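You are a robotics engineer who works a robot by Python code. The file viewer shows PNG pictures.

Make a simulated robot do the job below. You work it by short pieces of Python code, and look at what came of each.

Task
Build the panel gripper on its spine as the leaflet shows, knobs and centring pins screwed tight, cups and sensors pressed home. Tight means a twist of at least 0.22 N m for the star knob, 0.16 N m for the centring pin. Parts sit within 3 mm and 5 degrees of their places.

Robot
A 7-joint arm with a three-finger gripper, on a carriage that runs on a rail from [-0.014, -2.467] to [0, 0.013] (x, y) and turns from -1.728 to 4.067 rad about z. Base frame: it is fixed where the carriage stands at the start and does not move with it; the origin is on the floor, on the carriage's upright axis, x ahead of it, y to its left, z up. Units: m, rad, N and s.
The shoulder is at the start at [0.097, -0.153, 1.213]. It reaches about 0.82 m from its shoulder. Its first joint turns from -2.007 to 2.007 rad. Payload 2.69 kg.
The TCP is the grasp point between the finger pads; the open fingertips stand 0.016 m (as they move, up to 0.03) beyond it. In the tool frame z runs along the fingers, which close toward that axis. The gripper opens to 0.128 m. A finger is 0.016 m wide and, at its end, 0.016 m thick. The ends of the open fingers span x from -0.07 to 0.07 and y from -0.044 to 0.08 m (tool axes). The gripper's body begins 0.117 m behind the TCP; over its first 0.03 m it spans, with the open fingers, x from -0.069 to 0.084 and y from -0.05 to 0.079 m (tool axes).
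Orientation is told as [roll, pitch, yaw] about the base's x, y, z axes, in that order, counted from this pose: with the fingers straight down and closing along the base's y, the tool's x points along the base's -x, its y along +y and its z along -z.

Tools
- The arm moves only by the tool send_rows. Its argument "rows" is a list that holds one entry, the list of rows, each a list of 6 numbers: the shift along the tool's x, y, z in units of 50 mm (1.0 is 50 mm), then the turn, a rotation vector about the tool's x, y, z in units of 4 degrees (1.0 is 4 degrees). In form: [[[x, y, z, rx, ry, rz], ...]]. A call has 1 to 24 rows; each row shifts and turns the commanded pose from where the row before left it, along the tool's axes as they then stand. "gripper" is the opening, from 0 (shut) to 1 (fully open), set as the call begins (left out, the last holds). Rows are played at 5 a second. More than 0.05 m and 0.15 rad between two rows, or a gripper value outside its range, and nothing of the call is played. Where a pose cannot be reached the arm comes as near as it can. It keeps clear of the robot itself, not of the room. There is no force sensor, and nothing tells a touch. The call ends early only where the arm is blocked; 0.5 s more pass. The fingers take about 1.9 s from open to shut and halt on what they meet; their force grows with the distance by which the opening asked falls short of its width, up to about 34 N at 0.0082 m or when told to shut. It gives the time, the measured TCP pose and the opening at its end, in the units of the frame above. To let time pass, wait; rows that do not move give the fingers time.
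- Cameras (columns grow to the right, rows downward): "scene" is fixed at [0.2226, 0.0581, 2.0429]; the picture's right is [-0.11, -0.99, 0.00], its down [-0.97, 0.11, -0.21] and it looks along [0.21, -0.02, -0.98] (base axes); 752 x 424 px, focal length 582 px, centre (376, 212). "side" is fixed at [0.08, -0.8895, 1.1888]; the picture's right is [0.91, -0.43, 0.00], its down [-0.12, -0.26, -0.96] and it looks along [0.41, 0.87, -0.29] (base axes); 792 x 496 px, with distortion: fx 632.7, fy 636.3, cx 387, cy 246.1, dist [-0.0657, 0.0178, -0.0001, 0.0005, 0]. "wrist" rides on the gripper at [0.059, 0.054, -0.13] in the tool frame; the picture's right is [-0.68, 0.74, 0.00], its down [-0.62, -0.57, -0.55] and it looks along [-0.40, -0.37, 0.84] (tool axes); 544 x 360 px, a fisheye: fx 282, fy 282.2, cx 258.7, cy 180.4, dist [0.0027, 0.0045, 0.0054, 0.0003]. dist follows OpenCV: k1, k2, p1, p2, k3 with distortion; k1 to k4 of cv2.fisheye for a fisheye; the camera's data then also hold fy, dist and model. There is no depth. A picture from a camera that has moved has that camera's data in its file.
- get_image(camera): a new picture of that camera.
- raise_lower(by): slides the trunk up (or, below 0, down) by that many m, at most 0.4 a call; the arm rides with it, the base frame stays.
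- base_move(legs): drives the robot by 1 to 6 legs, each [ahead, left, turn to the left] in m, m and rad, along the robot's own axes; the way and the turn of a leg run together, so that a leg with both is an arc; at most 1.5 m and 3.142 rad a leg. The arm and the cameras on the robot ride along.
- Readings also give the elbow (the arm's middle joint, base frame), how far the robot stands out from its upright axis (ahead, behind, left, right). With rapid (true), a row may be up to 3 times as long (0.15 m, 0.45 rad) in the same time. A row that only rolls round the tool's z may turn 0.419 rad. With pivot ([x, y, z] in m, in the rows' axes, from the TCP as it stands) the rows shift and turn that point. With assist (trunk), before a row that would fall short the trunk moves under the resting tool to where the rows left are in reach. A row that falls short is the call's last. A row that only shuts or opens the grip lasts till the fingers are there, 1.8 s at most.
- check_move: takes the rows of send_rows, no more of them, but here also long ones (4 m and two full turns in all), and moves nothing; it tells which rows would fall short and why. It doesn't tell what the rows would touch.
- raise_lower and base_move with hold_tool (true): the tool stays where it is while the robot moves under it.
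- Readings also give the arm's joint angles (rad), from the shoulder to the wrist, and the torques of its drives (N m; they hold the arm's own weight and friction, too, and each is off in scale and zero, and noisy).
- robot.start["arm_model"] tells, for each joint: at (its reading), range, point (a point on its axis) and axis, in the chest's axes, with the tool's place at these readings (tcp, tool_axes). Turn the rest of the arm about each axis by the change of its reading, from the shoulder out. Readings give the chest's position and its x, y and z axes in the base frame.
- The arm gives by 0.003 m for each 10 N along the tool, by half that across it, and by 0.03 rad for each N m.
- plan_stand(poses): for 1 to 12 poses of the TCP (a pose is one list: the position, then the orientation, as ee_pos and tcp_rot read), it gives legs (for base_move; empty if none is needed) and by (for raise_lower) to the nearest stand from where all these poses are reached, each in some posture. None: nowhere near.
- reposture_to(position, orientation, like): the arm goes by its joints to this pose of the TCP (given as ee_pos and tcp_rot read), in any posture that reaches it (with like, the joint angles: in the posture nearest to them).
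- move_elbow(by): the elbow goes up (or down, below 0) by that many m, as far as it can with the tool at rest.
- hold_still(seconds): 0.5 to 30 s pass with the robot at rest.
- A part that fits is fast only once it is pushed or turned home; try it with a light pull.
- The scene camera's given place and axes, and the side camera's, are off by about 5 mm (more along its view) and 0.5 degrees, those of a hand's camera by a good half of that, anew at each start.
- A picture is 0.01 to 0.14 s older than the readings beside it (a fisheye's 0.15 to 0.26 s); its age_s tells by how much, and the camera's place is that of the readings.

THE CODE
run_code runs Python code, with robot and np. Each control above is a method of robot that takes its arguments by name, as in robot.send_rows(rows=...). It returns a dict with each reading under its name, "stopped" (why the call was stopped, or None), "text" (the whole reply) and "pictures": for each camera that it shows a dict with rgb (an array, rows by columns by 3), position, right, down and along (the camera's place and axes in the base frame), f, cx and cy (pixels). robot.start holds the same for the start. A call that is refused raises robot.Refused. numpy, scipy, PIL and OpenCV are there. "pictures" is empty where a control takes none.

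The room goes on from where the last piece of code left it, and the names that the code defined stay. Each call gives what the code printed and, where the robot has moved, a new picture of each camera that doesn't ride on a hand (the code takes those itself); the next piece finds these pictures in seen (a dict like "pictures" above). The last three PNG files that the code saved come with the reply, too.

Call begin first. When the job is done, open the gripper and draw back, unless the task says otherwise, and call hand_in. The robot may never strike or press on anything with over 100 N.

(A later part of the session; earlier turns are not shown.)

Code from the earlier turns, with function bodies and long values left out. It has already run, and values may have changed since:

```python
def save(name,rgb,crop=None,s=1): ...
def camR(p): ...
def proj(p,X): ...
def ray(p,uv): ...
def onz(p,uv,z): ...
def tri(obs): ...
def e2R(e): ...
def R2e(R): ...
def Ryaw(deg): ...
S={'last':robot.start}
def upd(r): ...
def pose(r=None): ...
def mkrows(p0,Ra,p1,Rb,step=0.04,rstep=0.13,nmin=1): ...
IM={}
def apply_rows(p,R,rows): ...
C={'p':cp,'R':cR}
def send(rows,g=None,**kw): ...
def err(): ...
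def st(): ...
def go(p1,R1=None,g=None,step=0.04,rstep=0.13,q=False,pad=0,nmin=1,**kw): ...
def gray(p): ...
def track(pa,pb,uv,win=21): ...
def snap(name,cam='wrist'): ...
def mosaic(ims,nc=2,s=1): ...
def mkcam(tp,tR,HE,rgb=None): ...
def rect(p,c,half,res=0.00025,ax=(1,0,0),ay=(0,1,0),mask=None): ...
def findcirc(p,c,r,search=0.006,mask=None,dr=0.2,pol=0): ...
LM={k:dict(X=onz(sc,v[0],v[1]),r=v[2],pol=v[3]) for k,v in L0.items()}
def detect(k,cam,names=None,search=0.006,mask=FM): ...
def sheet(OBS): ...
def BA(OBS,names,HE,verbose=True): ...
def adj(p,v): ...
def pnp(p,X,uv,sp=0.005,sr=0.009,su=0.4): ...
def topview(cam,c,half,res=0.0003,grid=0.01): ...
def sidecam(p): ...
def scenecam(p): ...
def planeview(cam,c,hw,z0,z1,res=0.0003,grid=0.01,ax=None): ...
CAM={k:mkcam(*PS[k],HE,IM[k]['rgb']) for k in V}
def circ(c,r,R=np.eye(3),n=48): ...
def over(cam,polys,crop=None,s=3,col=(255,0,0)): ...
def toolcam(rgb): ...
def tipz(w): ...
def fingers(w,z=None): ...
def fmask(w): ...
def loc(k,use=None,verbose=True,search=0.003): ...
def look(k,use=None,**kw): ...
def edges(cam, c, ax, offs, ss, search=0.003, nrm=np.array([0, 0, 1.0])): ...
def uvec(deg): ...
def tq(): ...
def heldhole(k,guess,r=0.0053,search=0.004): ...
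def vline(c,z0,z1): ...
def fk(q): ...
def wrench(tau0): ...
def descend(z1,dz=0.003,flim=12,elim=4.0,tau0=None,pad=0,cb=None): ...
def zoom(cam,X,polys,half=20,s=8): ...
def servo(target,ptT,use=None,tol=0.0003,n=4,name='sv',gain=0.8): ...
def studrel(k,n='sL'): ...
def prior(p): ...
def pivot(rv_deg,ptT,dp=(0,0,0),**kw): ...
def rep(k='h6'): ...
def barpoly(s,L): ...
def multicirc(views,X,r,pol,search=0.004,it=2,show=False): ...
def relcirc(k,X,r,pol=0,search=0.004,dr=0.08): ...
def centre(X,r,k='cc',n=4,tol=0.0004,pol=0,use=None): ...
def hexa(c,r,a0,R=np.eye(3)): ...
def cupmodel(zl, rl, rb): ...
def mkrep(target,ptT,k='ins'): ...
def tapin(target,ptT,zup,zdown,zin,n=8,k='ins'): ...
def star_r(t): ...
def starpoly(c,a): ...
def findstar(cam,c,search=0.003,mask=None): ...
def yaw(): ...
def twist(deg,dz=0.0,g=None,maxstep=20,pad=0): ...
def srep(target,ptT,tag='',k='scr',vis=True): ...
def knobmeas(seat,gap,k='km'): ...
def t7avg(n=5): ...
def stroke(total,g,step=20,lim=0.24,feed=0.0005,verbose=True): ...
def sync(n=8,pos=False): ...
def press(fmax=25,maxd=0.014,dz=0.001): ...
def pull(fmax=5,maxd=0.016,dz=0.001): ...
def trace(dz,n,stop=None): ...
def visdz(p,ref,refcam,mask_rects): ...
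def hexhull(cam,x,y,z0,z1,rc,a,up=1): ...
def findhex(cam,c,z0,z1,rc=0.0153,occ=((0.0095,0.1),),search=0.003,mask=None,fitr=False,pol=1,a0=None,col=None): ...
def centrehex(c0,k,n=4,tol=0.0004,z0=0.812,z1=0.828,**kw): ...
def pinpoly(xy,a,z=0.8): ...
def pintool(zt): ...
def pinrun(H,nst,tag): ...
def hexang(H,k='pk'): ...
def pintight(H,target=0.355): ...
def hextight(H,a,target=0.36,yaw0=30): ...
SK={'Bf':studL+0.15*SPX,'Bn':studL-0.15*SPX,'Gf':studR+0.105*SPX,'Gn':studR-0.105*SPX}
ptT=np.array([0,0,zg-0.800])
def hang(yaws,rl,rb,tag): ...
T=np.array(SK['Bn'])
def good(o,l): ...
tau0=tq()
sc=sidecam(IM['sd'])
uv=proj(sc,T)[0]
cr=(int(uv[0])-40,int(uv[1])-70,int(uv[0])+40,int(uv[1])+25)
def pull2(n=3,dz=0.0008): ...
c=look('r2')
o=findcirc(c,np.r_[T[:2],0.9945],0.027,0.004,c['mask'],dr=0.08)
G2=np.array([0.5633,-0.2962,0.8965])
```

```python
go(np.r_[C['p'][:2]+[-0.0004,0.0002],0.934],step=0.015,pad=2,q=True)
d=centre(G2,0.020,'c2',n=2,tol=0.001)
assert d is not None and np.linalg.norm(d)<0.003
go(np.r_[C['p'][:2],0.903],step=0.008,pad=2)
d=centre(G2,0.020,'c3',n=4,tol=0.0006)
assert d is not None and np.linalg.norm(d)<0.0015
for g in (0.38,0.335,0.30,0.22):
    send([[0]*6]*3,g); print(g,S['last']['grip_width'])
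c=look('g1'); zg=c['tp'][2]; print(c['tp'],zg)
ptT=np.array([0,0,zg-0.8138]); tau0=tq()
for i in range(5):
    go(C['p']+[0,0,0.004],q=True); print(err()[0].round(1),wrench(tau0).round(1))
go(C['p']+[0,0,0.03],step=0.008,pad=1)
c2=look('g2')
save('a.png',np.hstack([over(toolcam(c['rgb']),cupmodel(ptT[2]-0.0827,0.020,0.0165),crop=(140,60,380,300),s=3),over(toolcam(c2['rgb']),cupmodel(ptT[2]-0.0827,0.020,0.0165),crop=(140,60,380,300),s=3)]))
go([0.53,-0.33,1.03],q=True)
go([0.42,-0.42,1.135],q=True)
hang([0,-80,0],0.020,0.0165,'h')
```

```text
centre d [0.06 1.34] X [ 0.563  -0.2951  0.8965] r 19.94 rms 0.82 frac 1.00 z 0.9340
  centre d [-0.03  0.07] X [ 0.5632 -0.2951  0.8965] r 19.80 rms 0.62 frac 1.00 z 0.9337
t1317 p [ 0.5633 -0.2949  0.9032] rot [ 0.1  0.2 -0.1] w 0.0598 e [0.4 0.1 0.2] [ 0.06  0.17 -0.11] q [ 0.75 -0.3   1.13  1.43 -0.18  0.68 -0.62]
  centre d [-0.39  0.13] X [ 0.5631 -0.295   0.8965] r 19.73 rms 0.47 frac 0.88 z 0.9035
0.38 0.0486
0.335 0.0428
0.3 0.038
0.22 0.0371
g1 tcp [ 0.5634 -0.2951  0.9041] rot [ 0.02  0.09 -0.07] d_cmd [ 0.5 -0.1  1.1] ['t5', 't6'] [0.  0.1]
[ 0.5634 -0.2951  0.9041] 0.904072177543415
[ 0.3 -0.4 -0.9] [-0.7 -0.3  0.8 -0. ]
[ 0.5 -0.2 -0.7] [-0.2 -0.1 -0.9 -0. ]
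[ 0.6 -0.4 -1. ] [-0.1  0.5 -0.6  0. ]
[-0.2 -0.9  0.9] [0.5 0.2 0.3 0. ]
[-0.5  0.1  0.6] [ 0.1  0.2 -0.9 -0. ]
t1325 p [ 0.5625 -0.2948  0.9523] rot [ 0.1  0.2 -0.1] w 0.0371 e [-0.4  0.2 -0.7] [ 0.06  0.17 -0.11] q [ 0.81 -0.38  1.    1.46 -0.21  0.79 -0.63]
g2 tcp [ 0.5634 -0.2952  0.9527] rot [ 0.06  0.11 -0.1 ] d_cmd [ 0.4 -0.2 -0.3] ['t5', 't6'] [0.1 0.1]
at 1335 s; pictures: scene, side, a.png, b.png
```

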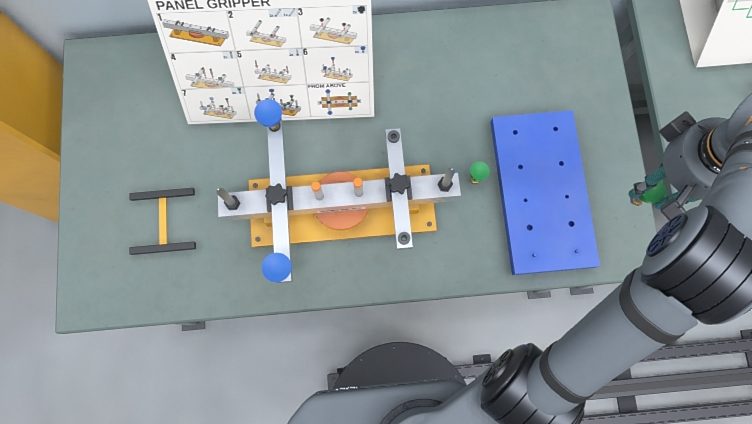

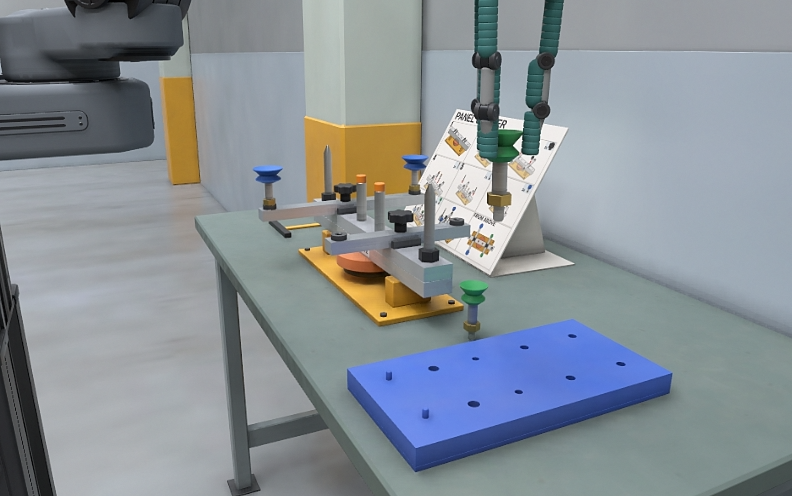

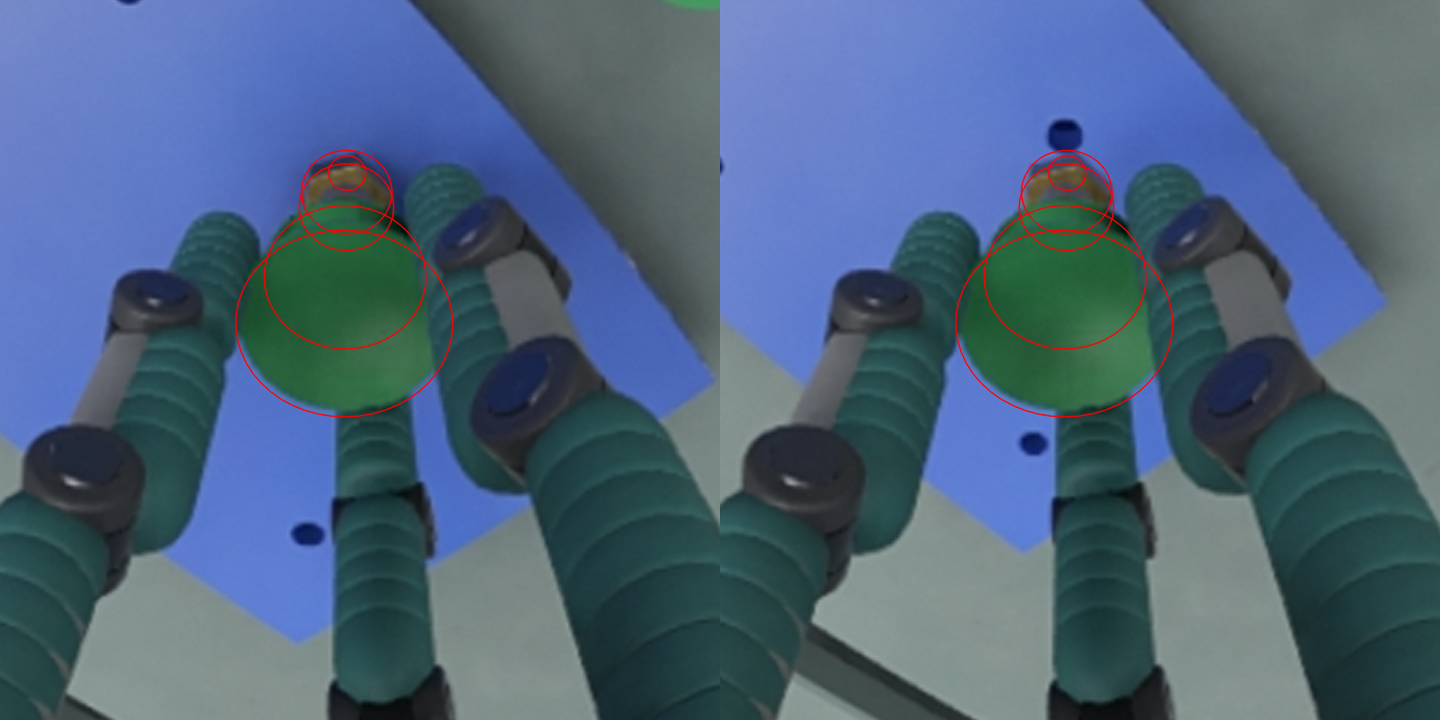

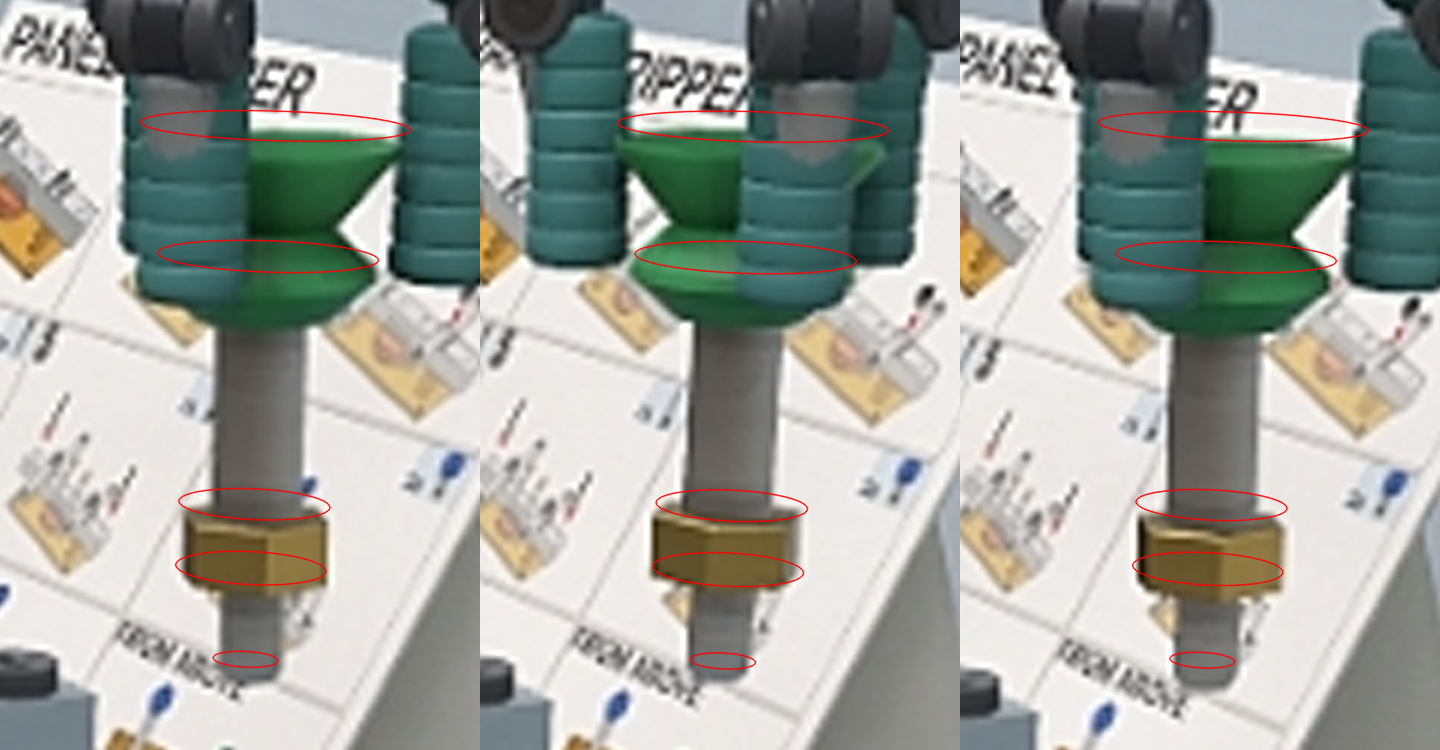

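```python
ptT=np.array([-0.0005,-0.0005,ptT[2]+0.0015])
T=np.array(SK['Gf'])
go([0.62,-0.2,1.135],q=True)
go(np.r_[T[:2],1.11],0,step=0.04,q=True)
Xs=[]
for z in (1.08,1.058):
    go(np.r_[T[:2],z],q=True,step=0.02,pad=2)
    k='s%d'%(z*1000); c=look(k)
    o=findcirc(c,np.r_[T[:2],0.9242],0.013,mask=c['mask']); 
    if o: print(o['X'],o['r'],o['rms'],o['frac']); Xs.append(o['X'])
save('a.png',over(c,[circ(np.r_[T[:2],0.928],0.0056),circ(np.r_[T[:2],0.9242],0.013)],s=2))
assert Xs and np.linalg.norm(np.mean(Xs,0)[:2]-T[:2])<0.0015
go(np.r_[T[:2],1.027],step=0.01,pad=2)
c=servo(T,ptT,n=4,gain=0.6,tol=0.0005)
tau0=tq()
ok=descend(1.012,0.002,tau0=tau0,flim=7,elim=3.0,cb=mkrep(T,ptT))
snap('sd','side'); sc=sidecam(IM['sd']); uv=proj(sc,T)[0]; cr=(int(uv[0])-40,int(uv[1])-70,int(uv[0])+40,int(uv[1])+25)
save('b.png',over(sc,[],crop=cr,s=7))
```

```text
s1080 tcp [ 0.628  -0.0222  1.0803] rot [ 0.12 -0.16  0.08] d_cmd [ 2.9 -0.5  0.3] ['b3'] [0.1]
[ 0.6251 -0.0222  0.9242] 0.013030290232883823 0.32062845617748653 1.0
s1058 tcp [ 0.6271 -0.0222  1.0591] rot [ 0.06 -0.13  0.1 ] d_cmd [ 1.9 -0.5  1.1] ['b3', 'b4'] [0.1 0. ]
[ 0.6251 -0.0216  0.9242] 0.013073532487990983 0.3138623530833067 1.0
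t1343 p [ 0.6253 -0.0238  1.0287] rot [ 0.2 -0.1  0.2] w 0.0371 e [ 0.1 -2.   1.7] [ 0.17 -0.11  0.17] q [ 0.47 -0.58  0.81  1.5  -0.26  0.97 -0.15]
  servo [-2.03  2.47  0.  ] z 0.9367 [ 0.11 -0.12  0.08]
  servo [-0.95  0.44  0.  ] z 0.9362 [ 0.06 -0.12  0.14]
  servo [0.02 0.51 0.  ] z 0.9364 [ 0.1  -0.11  0.09]
  servo [-0.04  0.49  0.  ] z 0.9364 [ 0.1  -0.11  0.1 ]
z 1.0250 e [ 1.1 -0.3  1.9] a [ 0.2 -0.1  0.2] F [-0.1  0.  -0.6] Mz -0.04 w 0.0371
      rel [-0.01 -0.45  7.14]
z 1.0230 e [ 2.2 -0.1 -0.3] a [ 0.2 -0.1  0.3] F [-0.6  0.1  1. ] Mz 0.07 w 0.0371
      rel [-0.01  0.38  3.79]
z 1.0210 e [1.3 0.6 1.8] a [ 0.2 -0.1  0.3] F [-0.4 -0.2  0.3] Mz 0.01 w 0.0371
      rel [0.11 0.45 2.95]
z 1.0190 e [ 2.3 -0.3  0.6] a [ 0.2 -0.1  0.2] F [-0.7 -0.   0.2] Mz 0.05 w 0.0371
      rel [0.29 0.76 0.71]
z 1.0170 e [ 0.2 -0.9  1.2] a [ 0.2 -0.1  0.2] F [ 0.3  0.4 -0.5] Mz 0.02 w 0.0371
      rel [-0.74  0.01 -2.09]
z 1.0150 e [ 0.4 -0.7 -0.4] a [ 0.2 -0.1  0.2] F [-0.4  0.1  1.1] Mz 0.03 w 0.0371
      rel [-0.23  0.58 -4.68]
z 1.0130 e [-0.9 -0.8 -0.8] a [-0.1 -0.2  0.1] F [-0.7 -1.5  1.4] Mz -0.06 w 0.0371
      rel [-0.22  0.54 -7.52]
z 1.0120 e [-0.9 -1.   0.2] a [ 0.1 -0.2  0.1] F [ 0.1 -0.6 -0.2] Mz -0.02 w 0.0371
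      rel [-0.06  0.32 -7.62]
at 1350 s; pictures: scene, side, a.png, b.png
```

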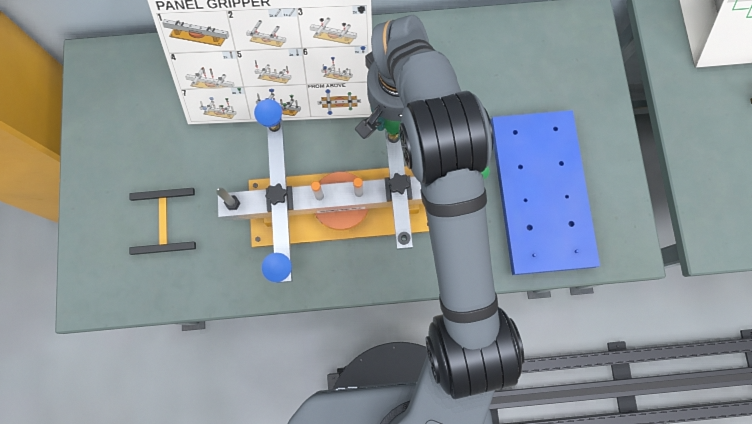

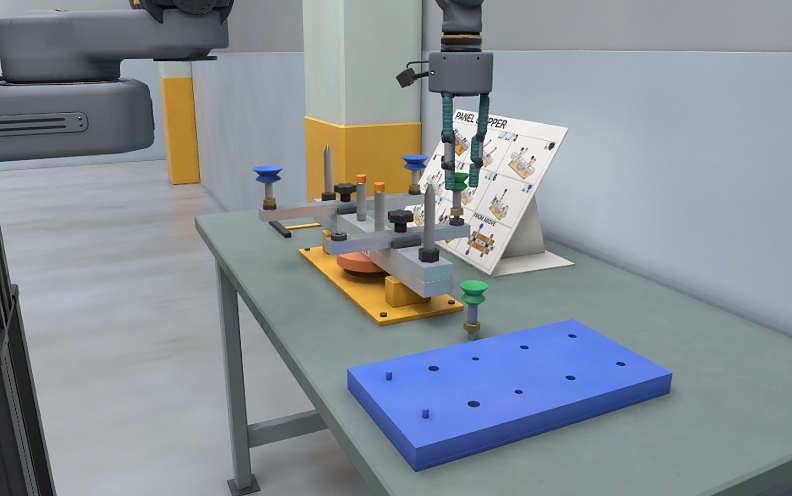

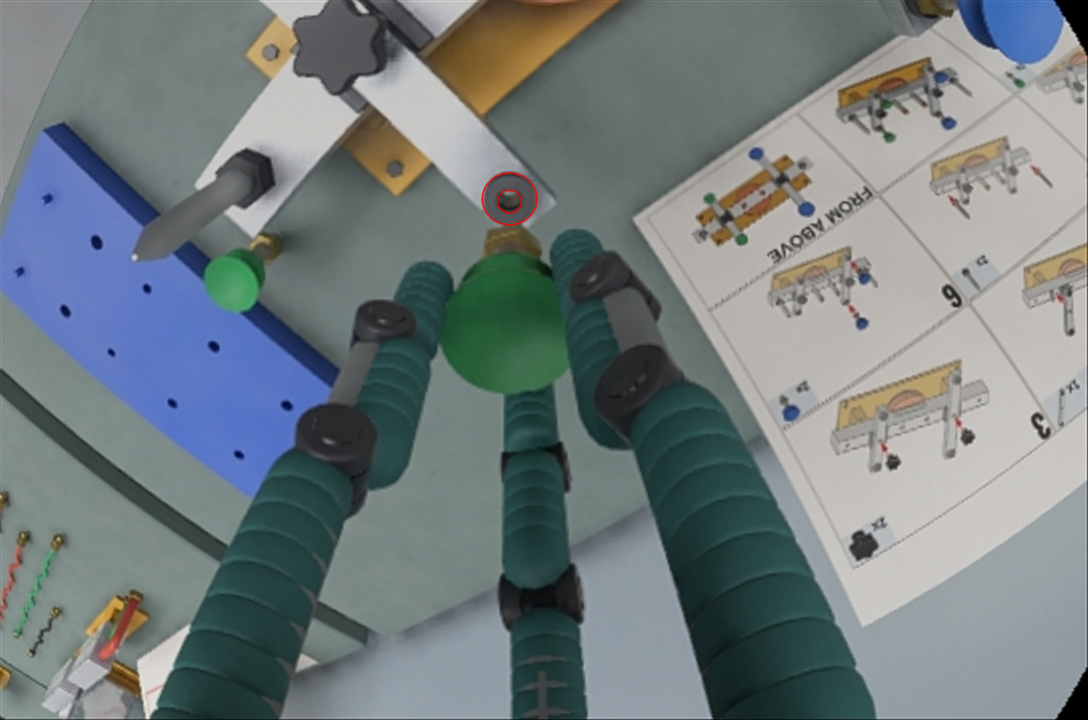

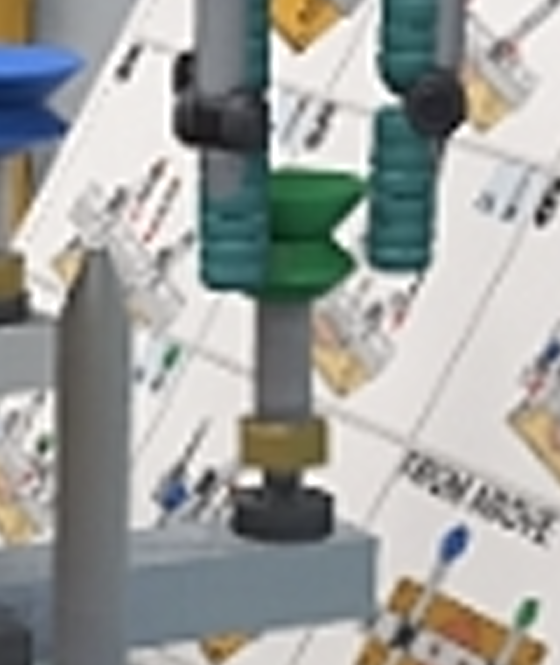

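```python
press(20,maxd=0.02)
c=look('p1'); print((c['tp']+c['tR']@ptT-T)*1000); st()
snap('sd','side'); sc=sidecam(IM['sd']); uv=proj(sc,T)[0]; cr=(int(uv[0])-40,int(uv[1])-70,int(uv[0])+40,int(uv[1])+25)
save('b.png',over(sc,[],crop=cr,s=7))
save('a.png',over(toolcam(c['rgb']),cupmodel(ptT[2]-0.0827,0.020,0.0165),crop=(140,60,380,300),s=3))
```

```text
cz 1.0110 z 1.0112 ez 0.2 F [ 0.1  0.3 -0.8] w 0.0371
  cz 1.0100 z 1.0104 ez 0.4 F [ 0.3 -0.1 -1.2] w 0.0371
  cz 1.0090 z 1.0080 ez -1.0 F [-0.3 -0.5  0.2] w 0.0371
  cz 1.0080 z 1.0079 ez -0.1 F [-0.5  0.6  0.4] w 0.0371
  cz 1.0070 z 1.0061 ez -0.9 F [-0.4  0.8  0.6] w 0.0371
  cz 1.0060 z 1.0061 ez 0.1 F [-0.5  0.1  0.5] w 0.0371
  cz 1.0050 z 1.0060 ez 1.0 F [-0.3  0.3  0.6] w 0.0371
  cz 1.0040 z 1.0049 ez 0.9 F [ 0.2  0.6 -0.4] w 0.0371
  cz 1.0030 z 1.0032 ez 0.2 F [ 1.5 -1.6  2.7] w 0.0371
  cz 1.0020 z 1.0032 ez 1.2 F [ 1.9 -1.8  1.9] w 0.0371
  cz 1.0010 z 1.0032 ez 2.2 F [ 2.4 -3.3  6.2] w 0.0371
  cz 1.0000 z 1.0032 ez 3.2 F [ 0.9 -2.2  9.8] w 0.0371
  cz 0.9990 z 1.0032 ez 4.2 F [ 2.  -2.4 11.8] w 0.0371
  cz 0.9980 z 1.0032 ez 5.2 F [ 1.3 -2.1 15.2] w 0.0371
  cz 0.9970 z 1.0031 ez 6.1 F [ 1.2 -2.4 17.1] w 0.0371
  cz 0.9960 z 1.0031 ez 7.1 F [-0.3 -2.2 18.5] w 0.0371
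  cz 0.9950 z 1.0031 ez 8.1 F [-0.7 -2.3 21. ] w 0.0371
p1 tcp [ 0.6249 -0.0219  1.003 ] rot [ 0.19 -0.39  0.22] d_cmd [ 1.5 -2.2  8. ] ['b3'] [0.]
[  0.838   -0.3879 -16.7455]
t1357 p [ 0.6242 -0.021   1.0031] rot [ 0.2 -0.3  0.3] w 0.0371 e [ 0.8 -1.3  8.1] [ 0.23 -0.34  0.29] q [ 0.47 -0.58  0.86  1.52 -0.23  0.88 -0.12]
at 1357 s; pictures: scene, side, b.png, a.png
```

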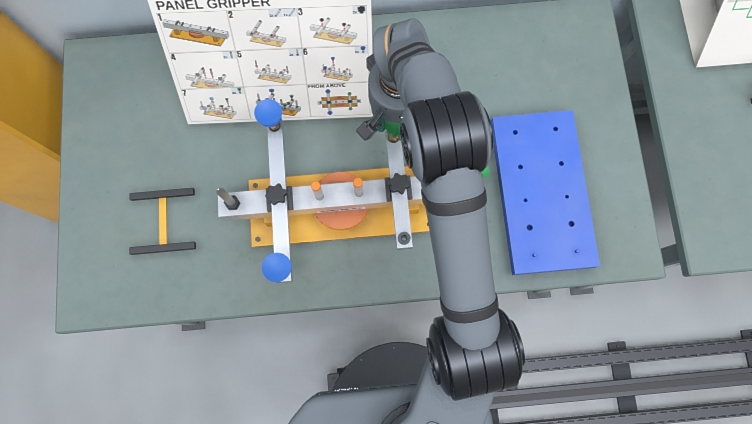

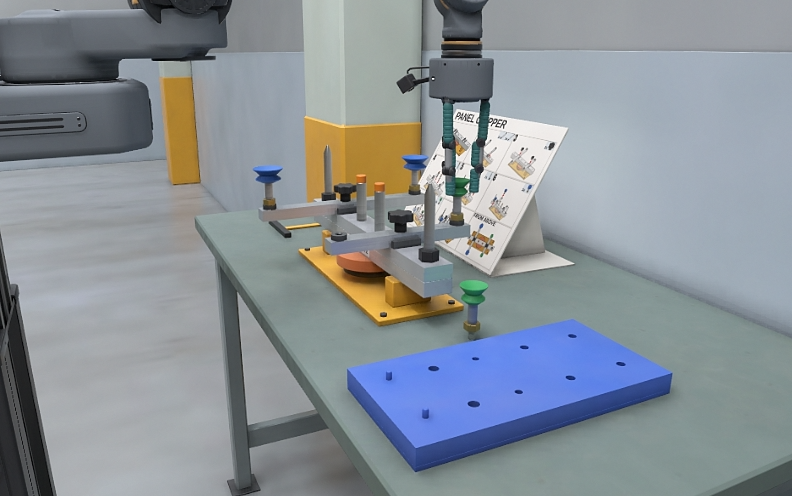

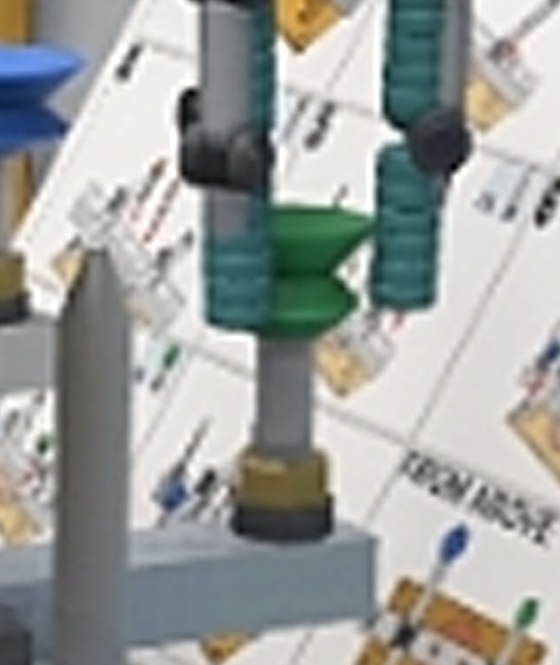

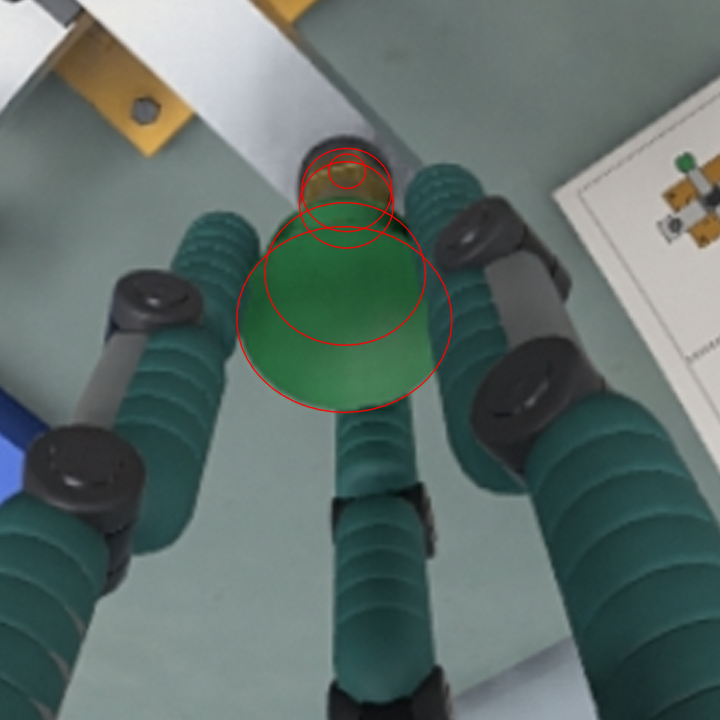

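```python
go(np.r_[C['p'][:2],1.002],step=0.003,q=True,pad=1); print(wrench(tau0).round(1))
pull2(4)
press(16,maxd=0.014)
go(np.r_[C['p'][:2]+[0.0005,-0.0008],1.002],step=0.003,q=True,pad=1); print(wrench(tau0).round(1))
```

```text
[ 0.9 -1.9  4.3 -0. ]
  up cz 1.0028 z 1.0031 ez 0.3 F [ 1.9 -1.8  2.3]
  up cz 1.0036 z 1.0031 ez -0.5 F [ 2.2 -1.9 -0.4]
  up cz 1.0044 z 1.0031 ez -1.3 F [ 2.7 -1.5 -5.3]
  cz 1.0034 z 1.0031 ez -0.3 F [ 1.4 -2.   1.2] w 0.0371
  cz 1.0024 z 1.0031 ez 0.7 F [ 1.9 -1.9  2.2] w 0.0371
  cz 1.0014 z 1.0031 ez 1.7 F [ 1.8 -2.   4.8] w 0.0371
  cz 1.0004 z 1.0031 ez 2.7 F [ 1.2 -1.9  4.4] w 0.0371
  cz 0.9994 z 1.0030 ez 3.6 F [ 1.6 -2.4  8.8] w 0.0371
  cz 0.9984 z 1.0030 ez 4.6 F [-0.9 -4.  12.2] w 0.0371
  cz 0.9974 z 1.0030 ez 5.6 F [ 0.6 -3.2 14. ] w 0.0371
  cz 0.9964 z 1.0030 ez 6.6 F [ 1.  -2.8 15.4] w 0.0371
  cz 0.9954 z 1.0030 ez 7.6 F [ 1.9 -2.9 17.7] w 0.0371
[ 1.5 -1.7  4.9  0.1]
at 1364 s; pictures: scene, side
```

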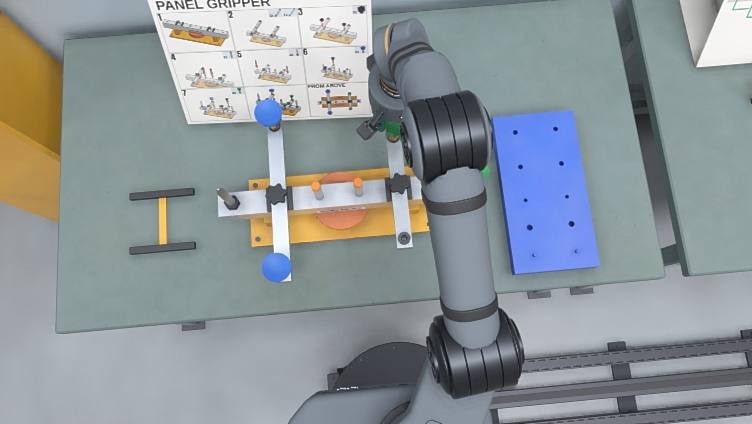

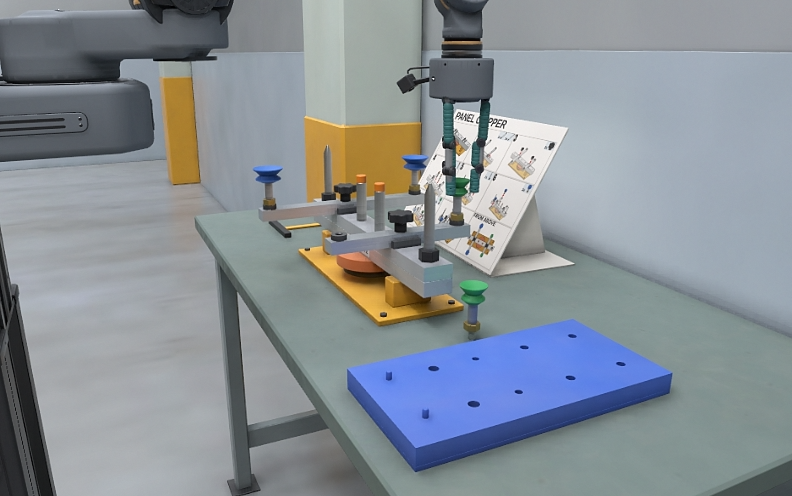

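```python
send([[0]*6]*3,0.34); send([[0]*6]*3,0.47)
go(np.r_[C['p'][:2],1.045],step=0.012,pad=1,q=True)
c=look('r3'); 
o=findcirc(c,np.r_[T[:2],0.9945],0.020,0.004,c['mask'],dr=0.08); print(o and (o['X'],o['r'],o['rms']))
go(np.r_[C['p'][:2],1.09],step=0.03,q=True)
G1=LM['G1']['X'].copy()
go([0.60,-0.20,1.09],-80,q=True)
go(np.r_[G1[:2],1.08],-160,pad=1)
go(np.r_[G1[:2],0.97],step=0.02,pad=2)
d=centre(G1,0.020,'c1',n=1)
save('b.png',over(CAM['c1'],[circ(G1,0.020)],s=2))
```

```text
r3 tcp [ 0.6252 -0.0198  1.0465] rot [0.15 0.06 0.16] d_cmd [1.3 0.7 1.5] ['b3', 'b4'] [0.1 0. ]
(array([ 0.6252, -0.0208,  0.9945]), np.float64(0.020184390110649594), 0.7659070325084258)
t1374 p [ 0.5479 -0.1957  1.0804] rot [   0.1    0.2 -160. ] w 0.06 e [-0.1 -0.7  0.4] [ 0.02 -0.23  0.03] q [ 0.48 -0.14  0.53  1.8  -0.24  0.93  2.2 ]
t1375 p [ 0.5469 -0.1942  0.9709] rot [   0.1    0.2 -159.9] w 0.06 e [-1.1  0.8  0.9] [ 0.02 -0.23  0.14] q [ 0.46 -0.11  0.8   1.87 -0.13  0.55  2.3 ]
  centre d [-0.29 -1.77] X [ 0.548  -0.1953  0.8829] r 19.95 rms 0.45 frac 1.00 z 0.9706
at 1375 s; pictures: scene, side, b.png
```

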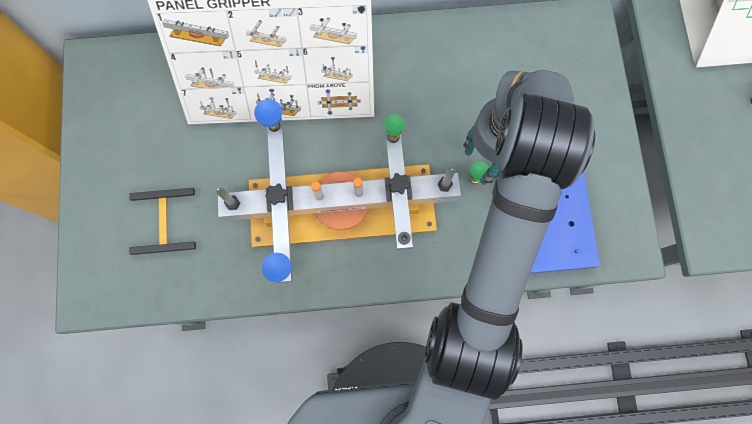

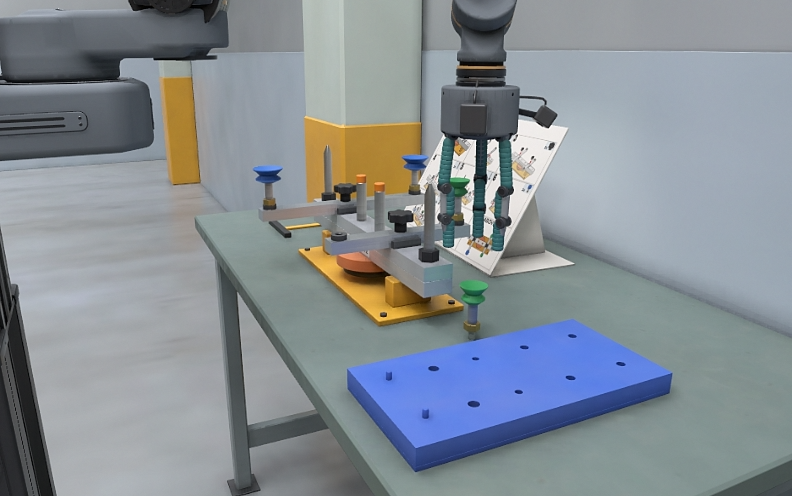

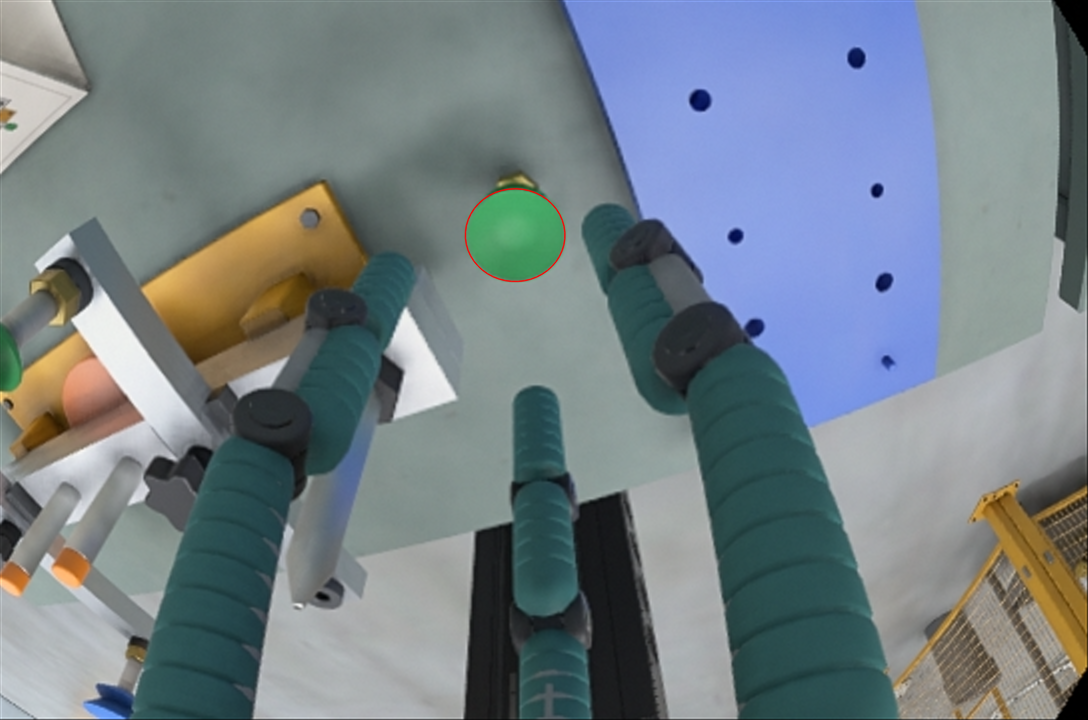

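```python
go(np.r_[C['p'][:2]+[-0.0002,-0.001],0.925],step=0.012,pad=2,q=True)
d=centre(G1,0.020,'c2',n=2,tol=0.001)
assert d is not None and np.linalg.norm(d)<0.003
tau0=tq()
ok=descend(0.888,0.006,tau0=tau0,flim=7,elim=3.5); assert ok
send([[0]*6]*2)
d=centre(G1,0.020,'c3',n=4,tol=0.0006)
save('b.png',over(CAM['c3'],[circ(G1,0.020)],s=2))
```

```text
centre d [-0.03  1.67] X [ 0.5481 -0.1952  0.8829] r 20.00 rms 0.51 frac 1.00 z 0.9238
  centre d [-0.98 -0.21] X [ 0.5483 -0.1954  0.8829] r 20.01 rms 0.51 frac 1.00 z 0.9255
z 0.9190 e [1.2 0.  1.1] a [ 0.  -0.2  0.1] F [-0.4  0.6  0.9] Mz 0.07 w 0.06
z 0.9130 e [-1.2 -0.5  0.3] a [ 0.  -0.2  0.1] F [-0.2  0.3  0.8] Mz 0.04 w 0.06
z 0.9070 e [0.6 0.6 0.4] a [ 0.  -0.2  0.1] F [-0.3  0.4  0.2] Mz 0.06 w 0.06
z 0.9010 e [ 1.6 -0.3  0.3] a [ 0.  -0.2  0.1] F [-0.3  0.2  0.6] Mz 0.06 w 0.06
z 0.8950 e [0.4 1.  0.9] a [ 0.  -0.2  0.1] F [ 0.7  0.7 -0.2] Mz -0.02 w 0.06
z 0.8890 e [1.2 0.1 0.6] a [ 0.  -0.2  0.1] F [ 0.2  0.3 -0.1] Mz 0.02 w 0.06
z 0.8880 e [ 0.2 -0.9  0. ] a [ 0.  -0.2  0.1] F [-0.1  0.1 -0. ] Mz 0.02 w 0.06
  centre d [-0.6   0.25] X [ 0.5483 -0.1953  0.8829] r 19.97 rms 0.44 frac 0.85 z 0.8882
  centre d [ 0.66 -0.09] X [ 0.5482 -0.1954  0.8829] r 20.03 rms 0.43 frac 0.88 z 0.8892
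  centre d [0.41 0.1 ] X [ 0.5483 -0.1953  0.8829] r 20.03 rms 0.43 frac 0.88 z 0.8892
at 1383 s; pictures: scene, side, b.png
```

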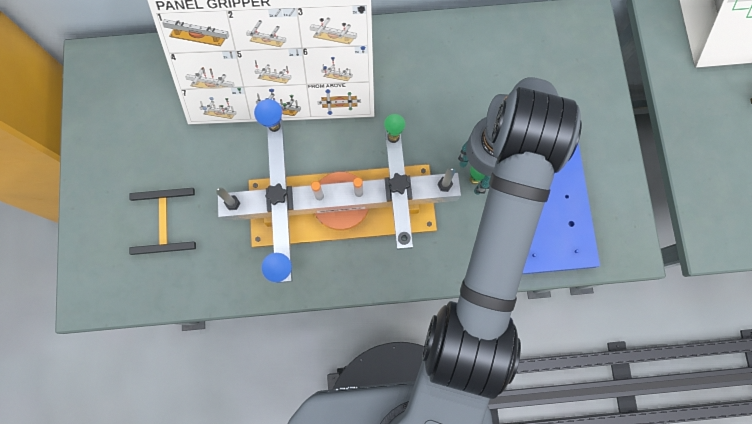

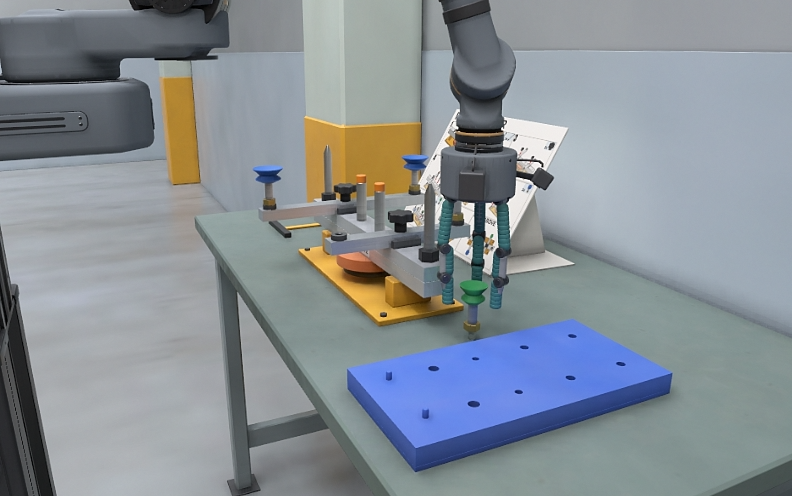

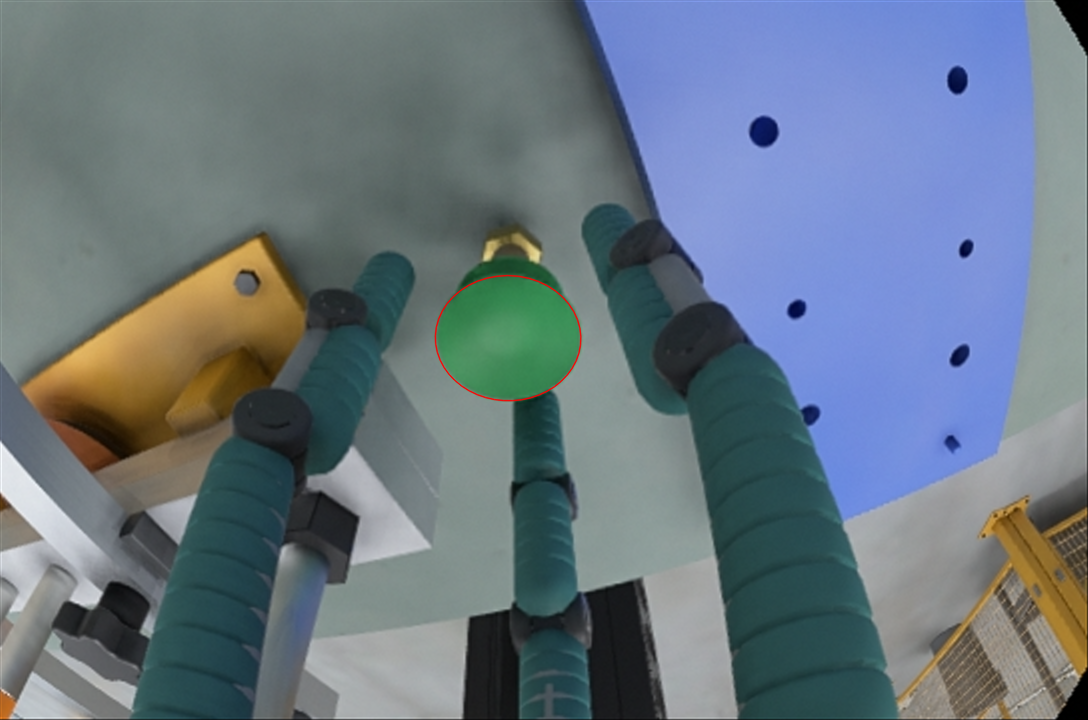

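```python
for g in (0.38,0.335,0.30,0.22):
    send([[0]*6]*3,g); print(g,S['last']['grip_width'])
c=look('g1'); zg=c['tp'][2]; print(c['tp'],zg)
ptT=np.array([0,0,zg-0.800])
go(C['p']+[0,0,0.03],step=0.008,pad=1,q=True)
go(C['p']+[0.005,-0.02,0.05],step=0.015,pad=1)
c2=look('g2')
save('a.png',np.hstack([over(toolcam(c['rgb']),cupmodel(ptT[2]-0.0827,0.020,0.0165),crop=(140,60,380,300),s=3),over(toolcam(c2['rgb']),cupmodel(ptT[2]-0.0827,0.020,0.0165),crop=(140,60,380,300),s=3)]))
go([0.53,-0.28,1.06],q=True)
go([0.42,-0.42,1.135],-80,q=True)
hang([-120,-80,0],0.020,0.0165,'h'); st()
```

```text
0.38 0.048
0.335 0.0434
0.3 0.038
0.22 0.0368
g1 tcp [ 0.5478 -0.1954  0.8892] rot [   0.02    0.12 -159.87] d_cmd [ 0.  -0.8  1.2] ['b3', 't4', 't5', 't6'] [0.  0.2 0.2 0.1]
[ 0.5478 -0.1954  0.8892] 0.889201537251424
t1390 p [ 0.5543 -0.2145  0.9666] rot [  -0.2   -0.1 -159.8] w 0.0368 e [ 1.5  0.1 -1.4] [0.14 0.11 0.2 ] q [ 0.46 -0.07  0.84  1.79 -0.15  0.6   2.24]
g2 tcp [ 0.5533 -0.2151  0.9676] rot [  -0.06   -0.07 -159.85] d_cmd [ 0.5 -0.5 -0.4] ['b3', 't4', 't5', 't6'] [0.1 0.2 0.1 0.1]
t1400 p [ 0.4195 -0.4206  1.1356] rot [-0.2 -0.2  0. ] w 0.0368 e [-0.5 -0.6  0.6] [-0.23 -0.17 -0.  ] q [ 1.16 -0.42  0.56  1.49 -0.36  1.28 -1.1 ]
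at 1400 s; pictures: scene, side, a.png, b.png
```

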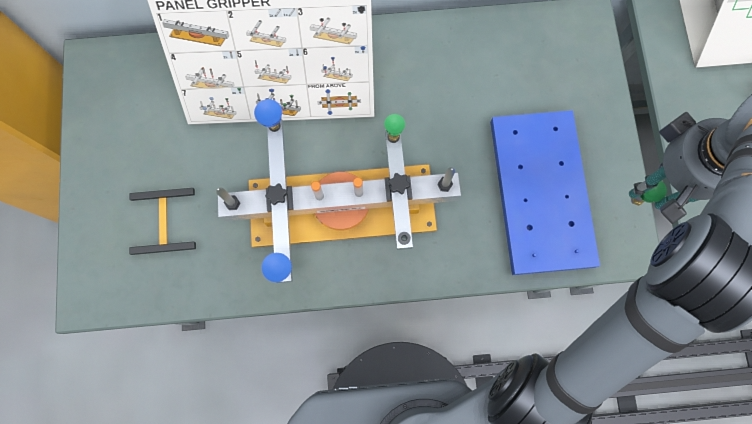

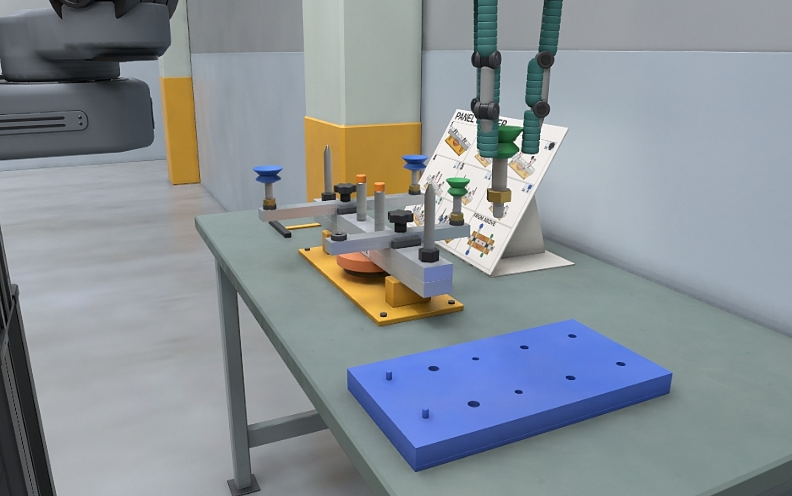

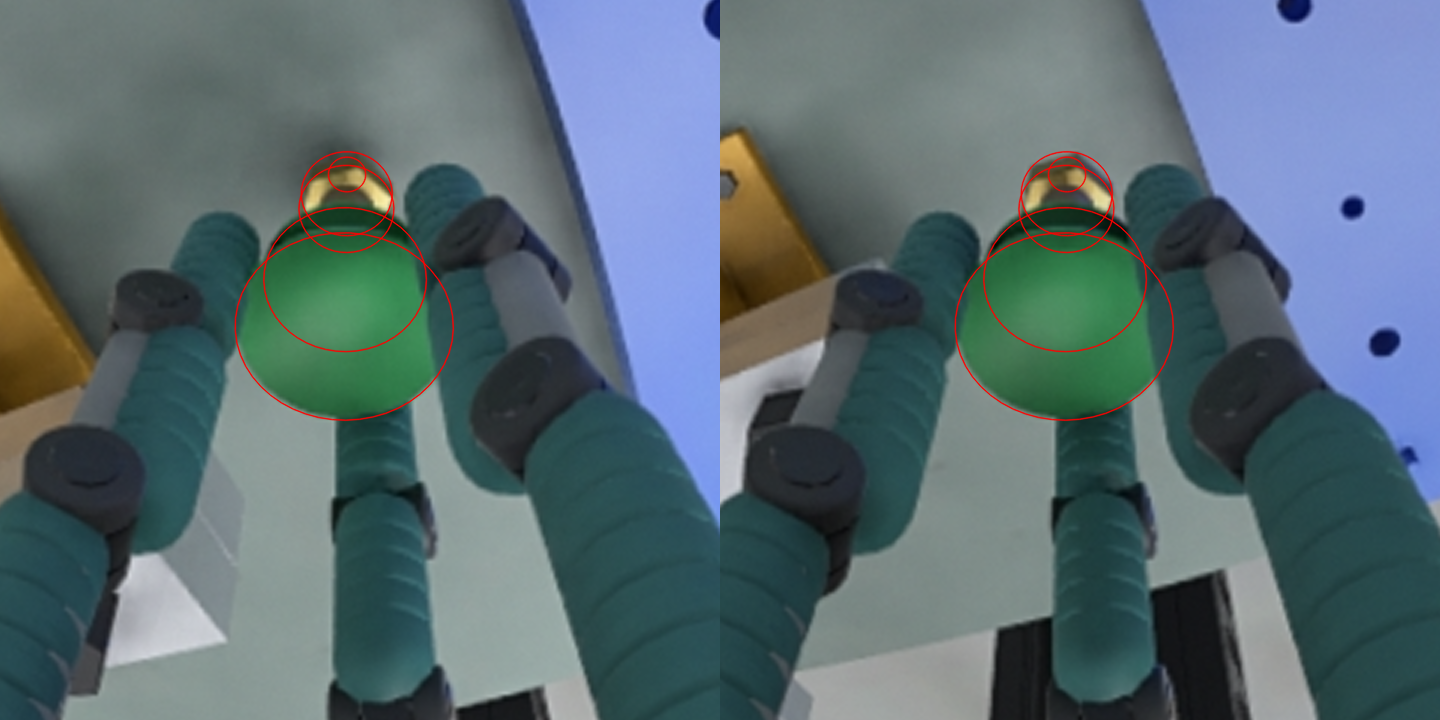

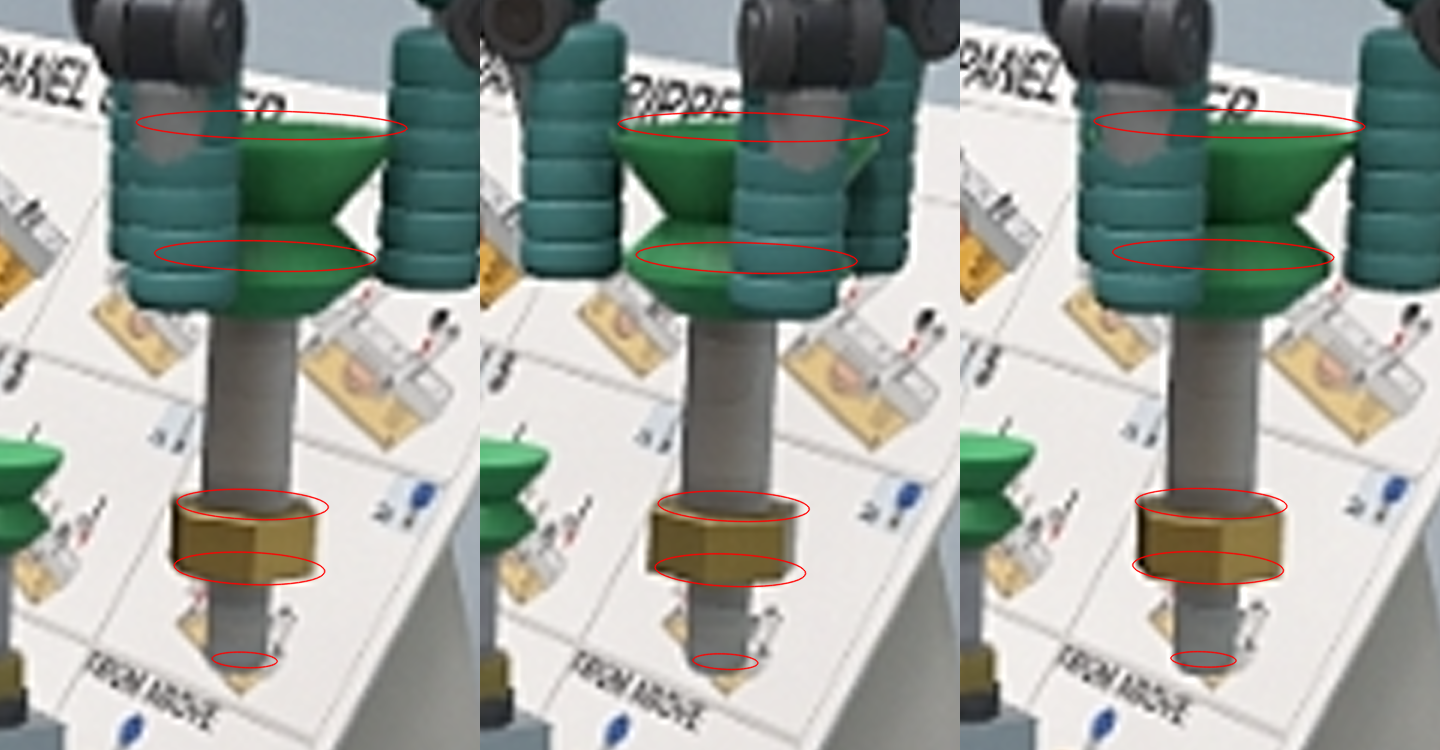

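```python
T=np.array(SK['Gn'])
rows=mkrows(C['p'],C['R'],np.r_[T[:2],1.135],Ryaw(0),0.04,0.13,1)+mkrows(np.r_[T[:2],1.135],Ryaw(0),np.r_[T[:2],0.99],Ryaw(0),0.02,0.13,1)
print(len(rows),robot.check_move(rows=[rows])['text'][:900])
go(np.r_[T[:2],1.135],0,step=0.04,pad=1); print(S['last']['chest position'],S['last']['elbow'])
```

```text
18 every row is in reach
t1403 p [ 0.4156 -0.022   1.1347] rot [ 0.1  0.1 -0.2] w 0.0368 e [ 0.6 -1.6 -0.3] [ 0.06  0.06 -0.17] q [ 0.61 -0.91  0.04  2.31 -0.24  0.92  0.05]
[-0.0004, 0.0001, 1.2665] [0.2326, -0.0781, 1.5518]
at 1403 s; pictures: scene, side
```

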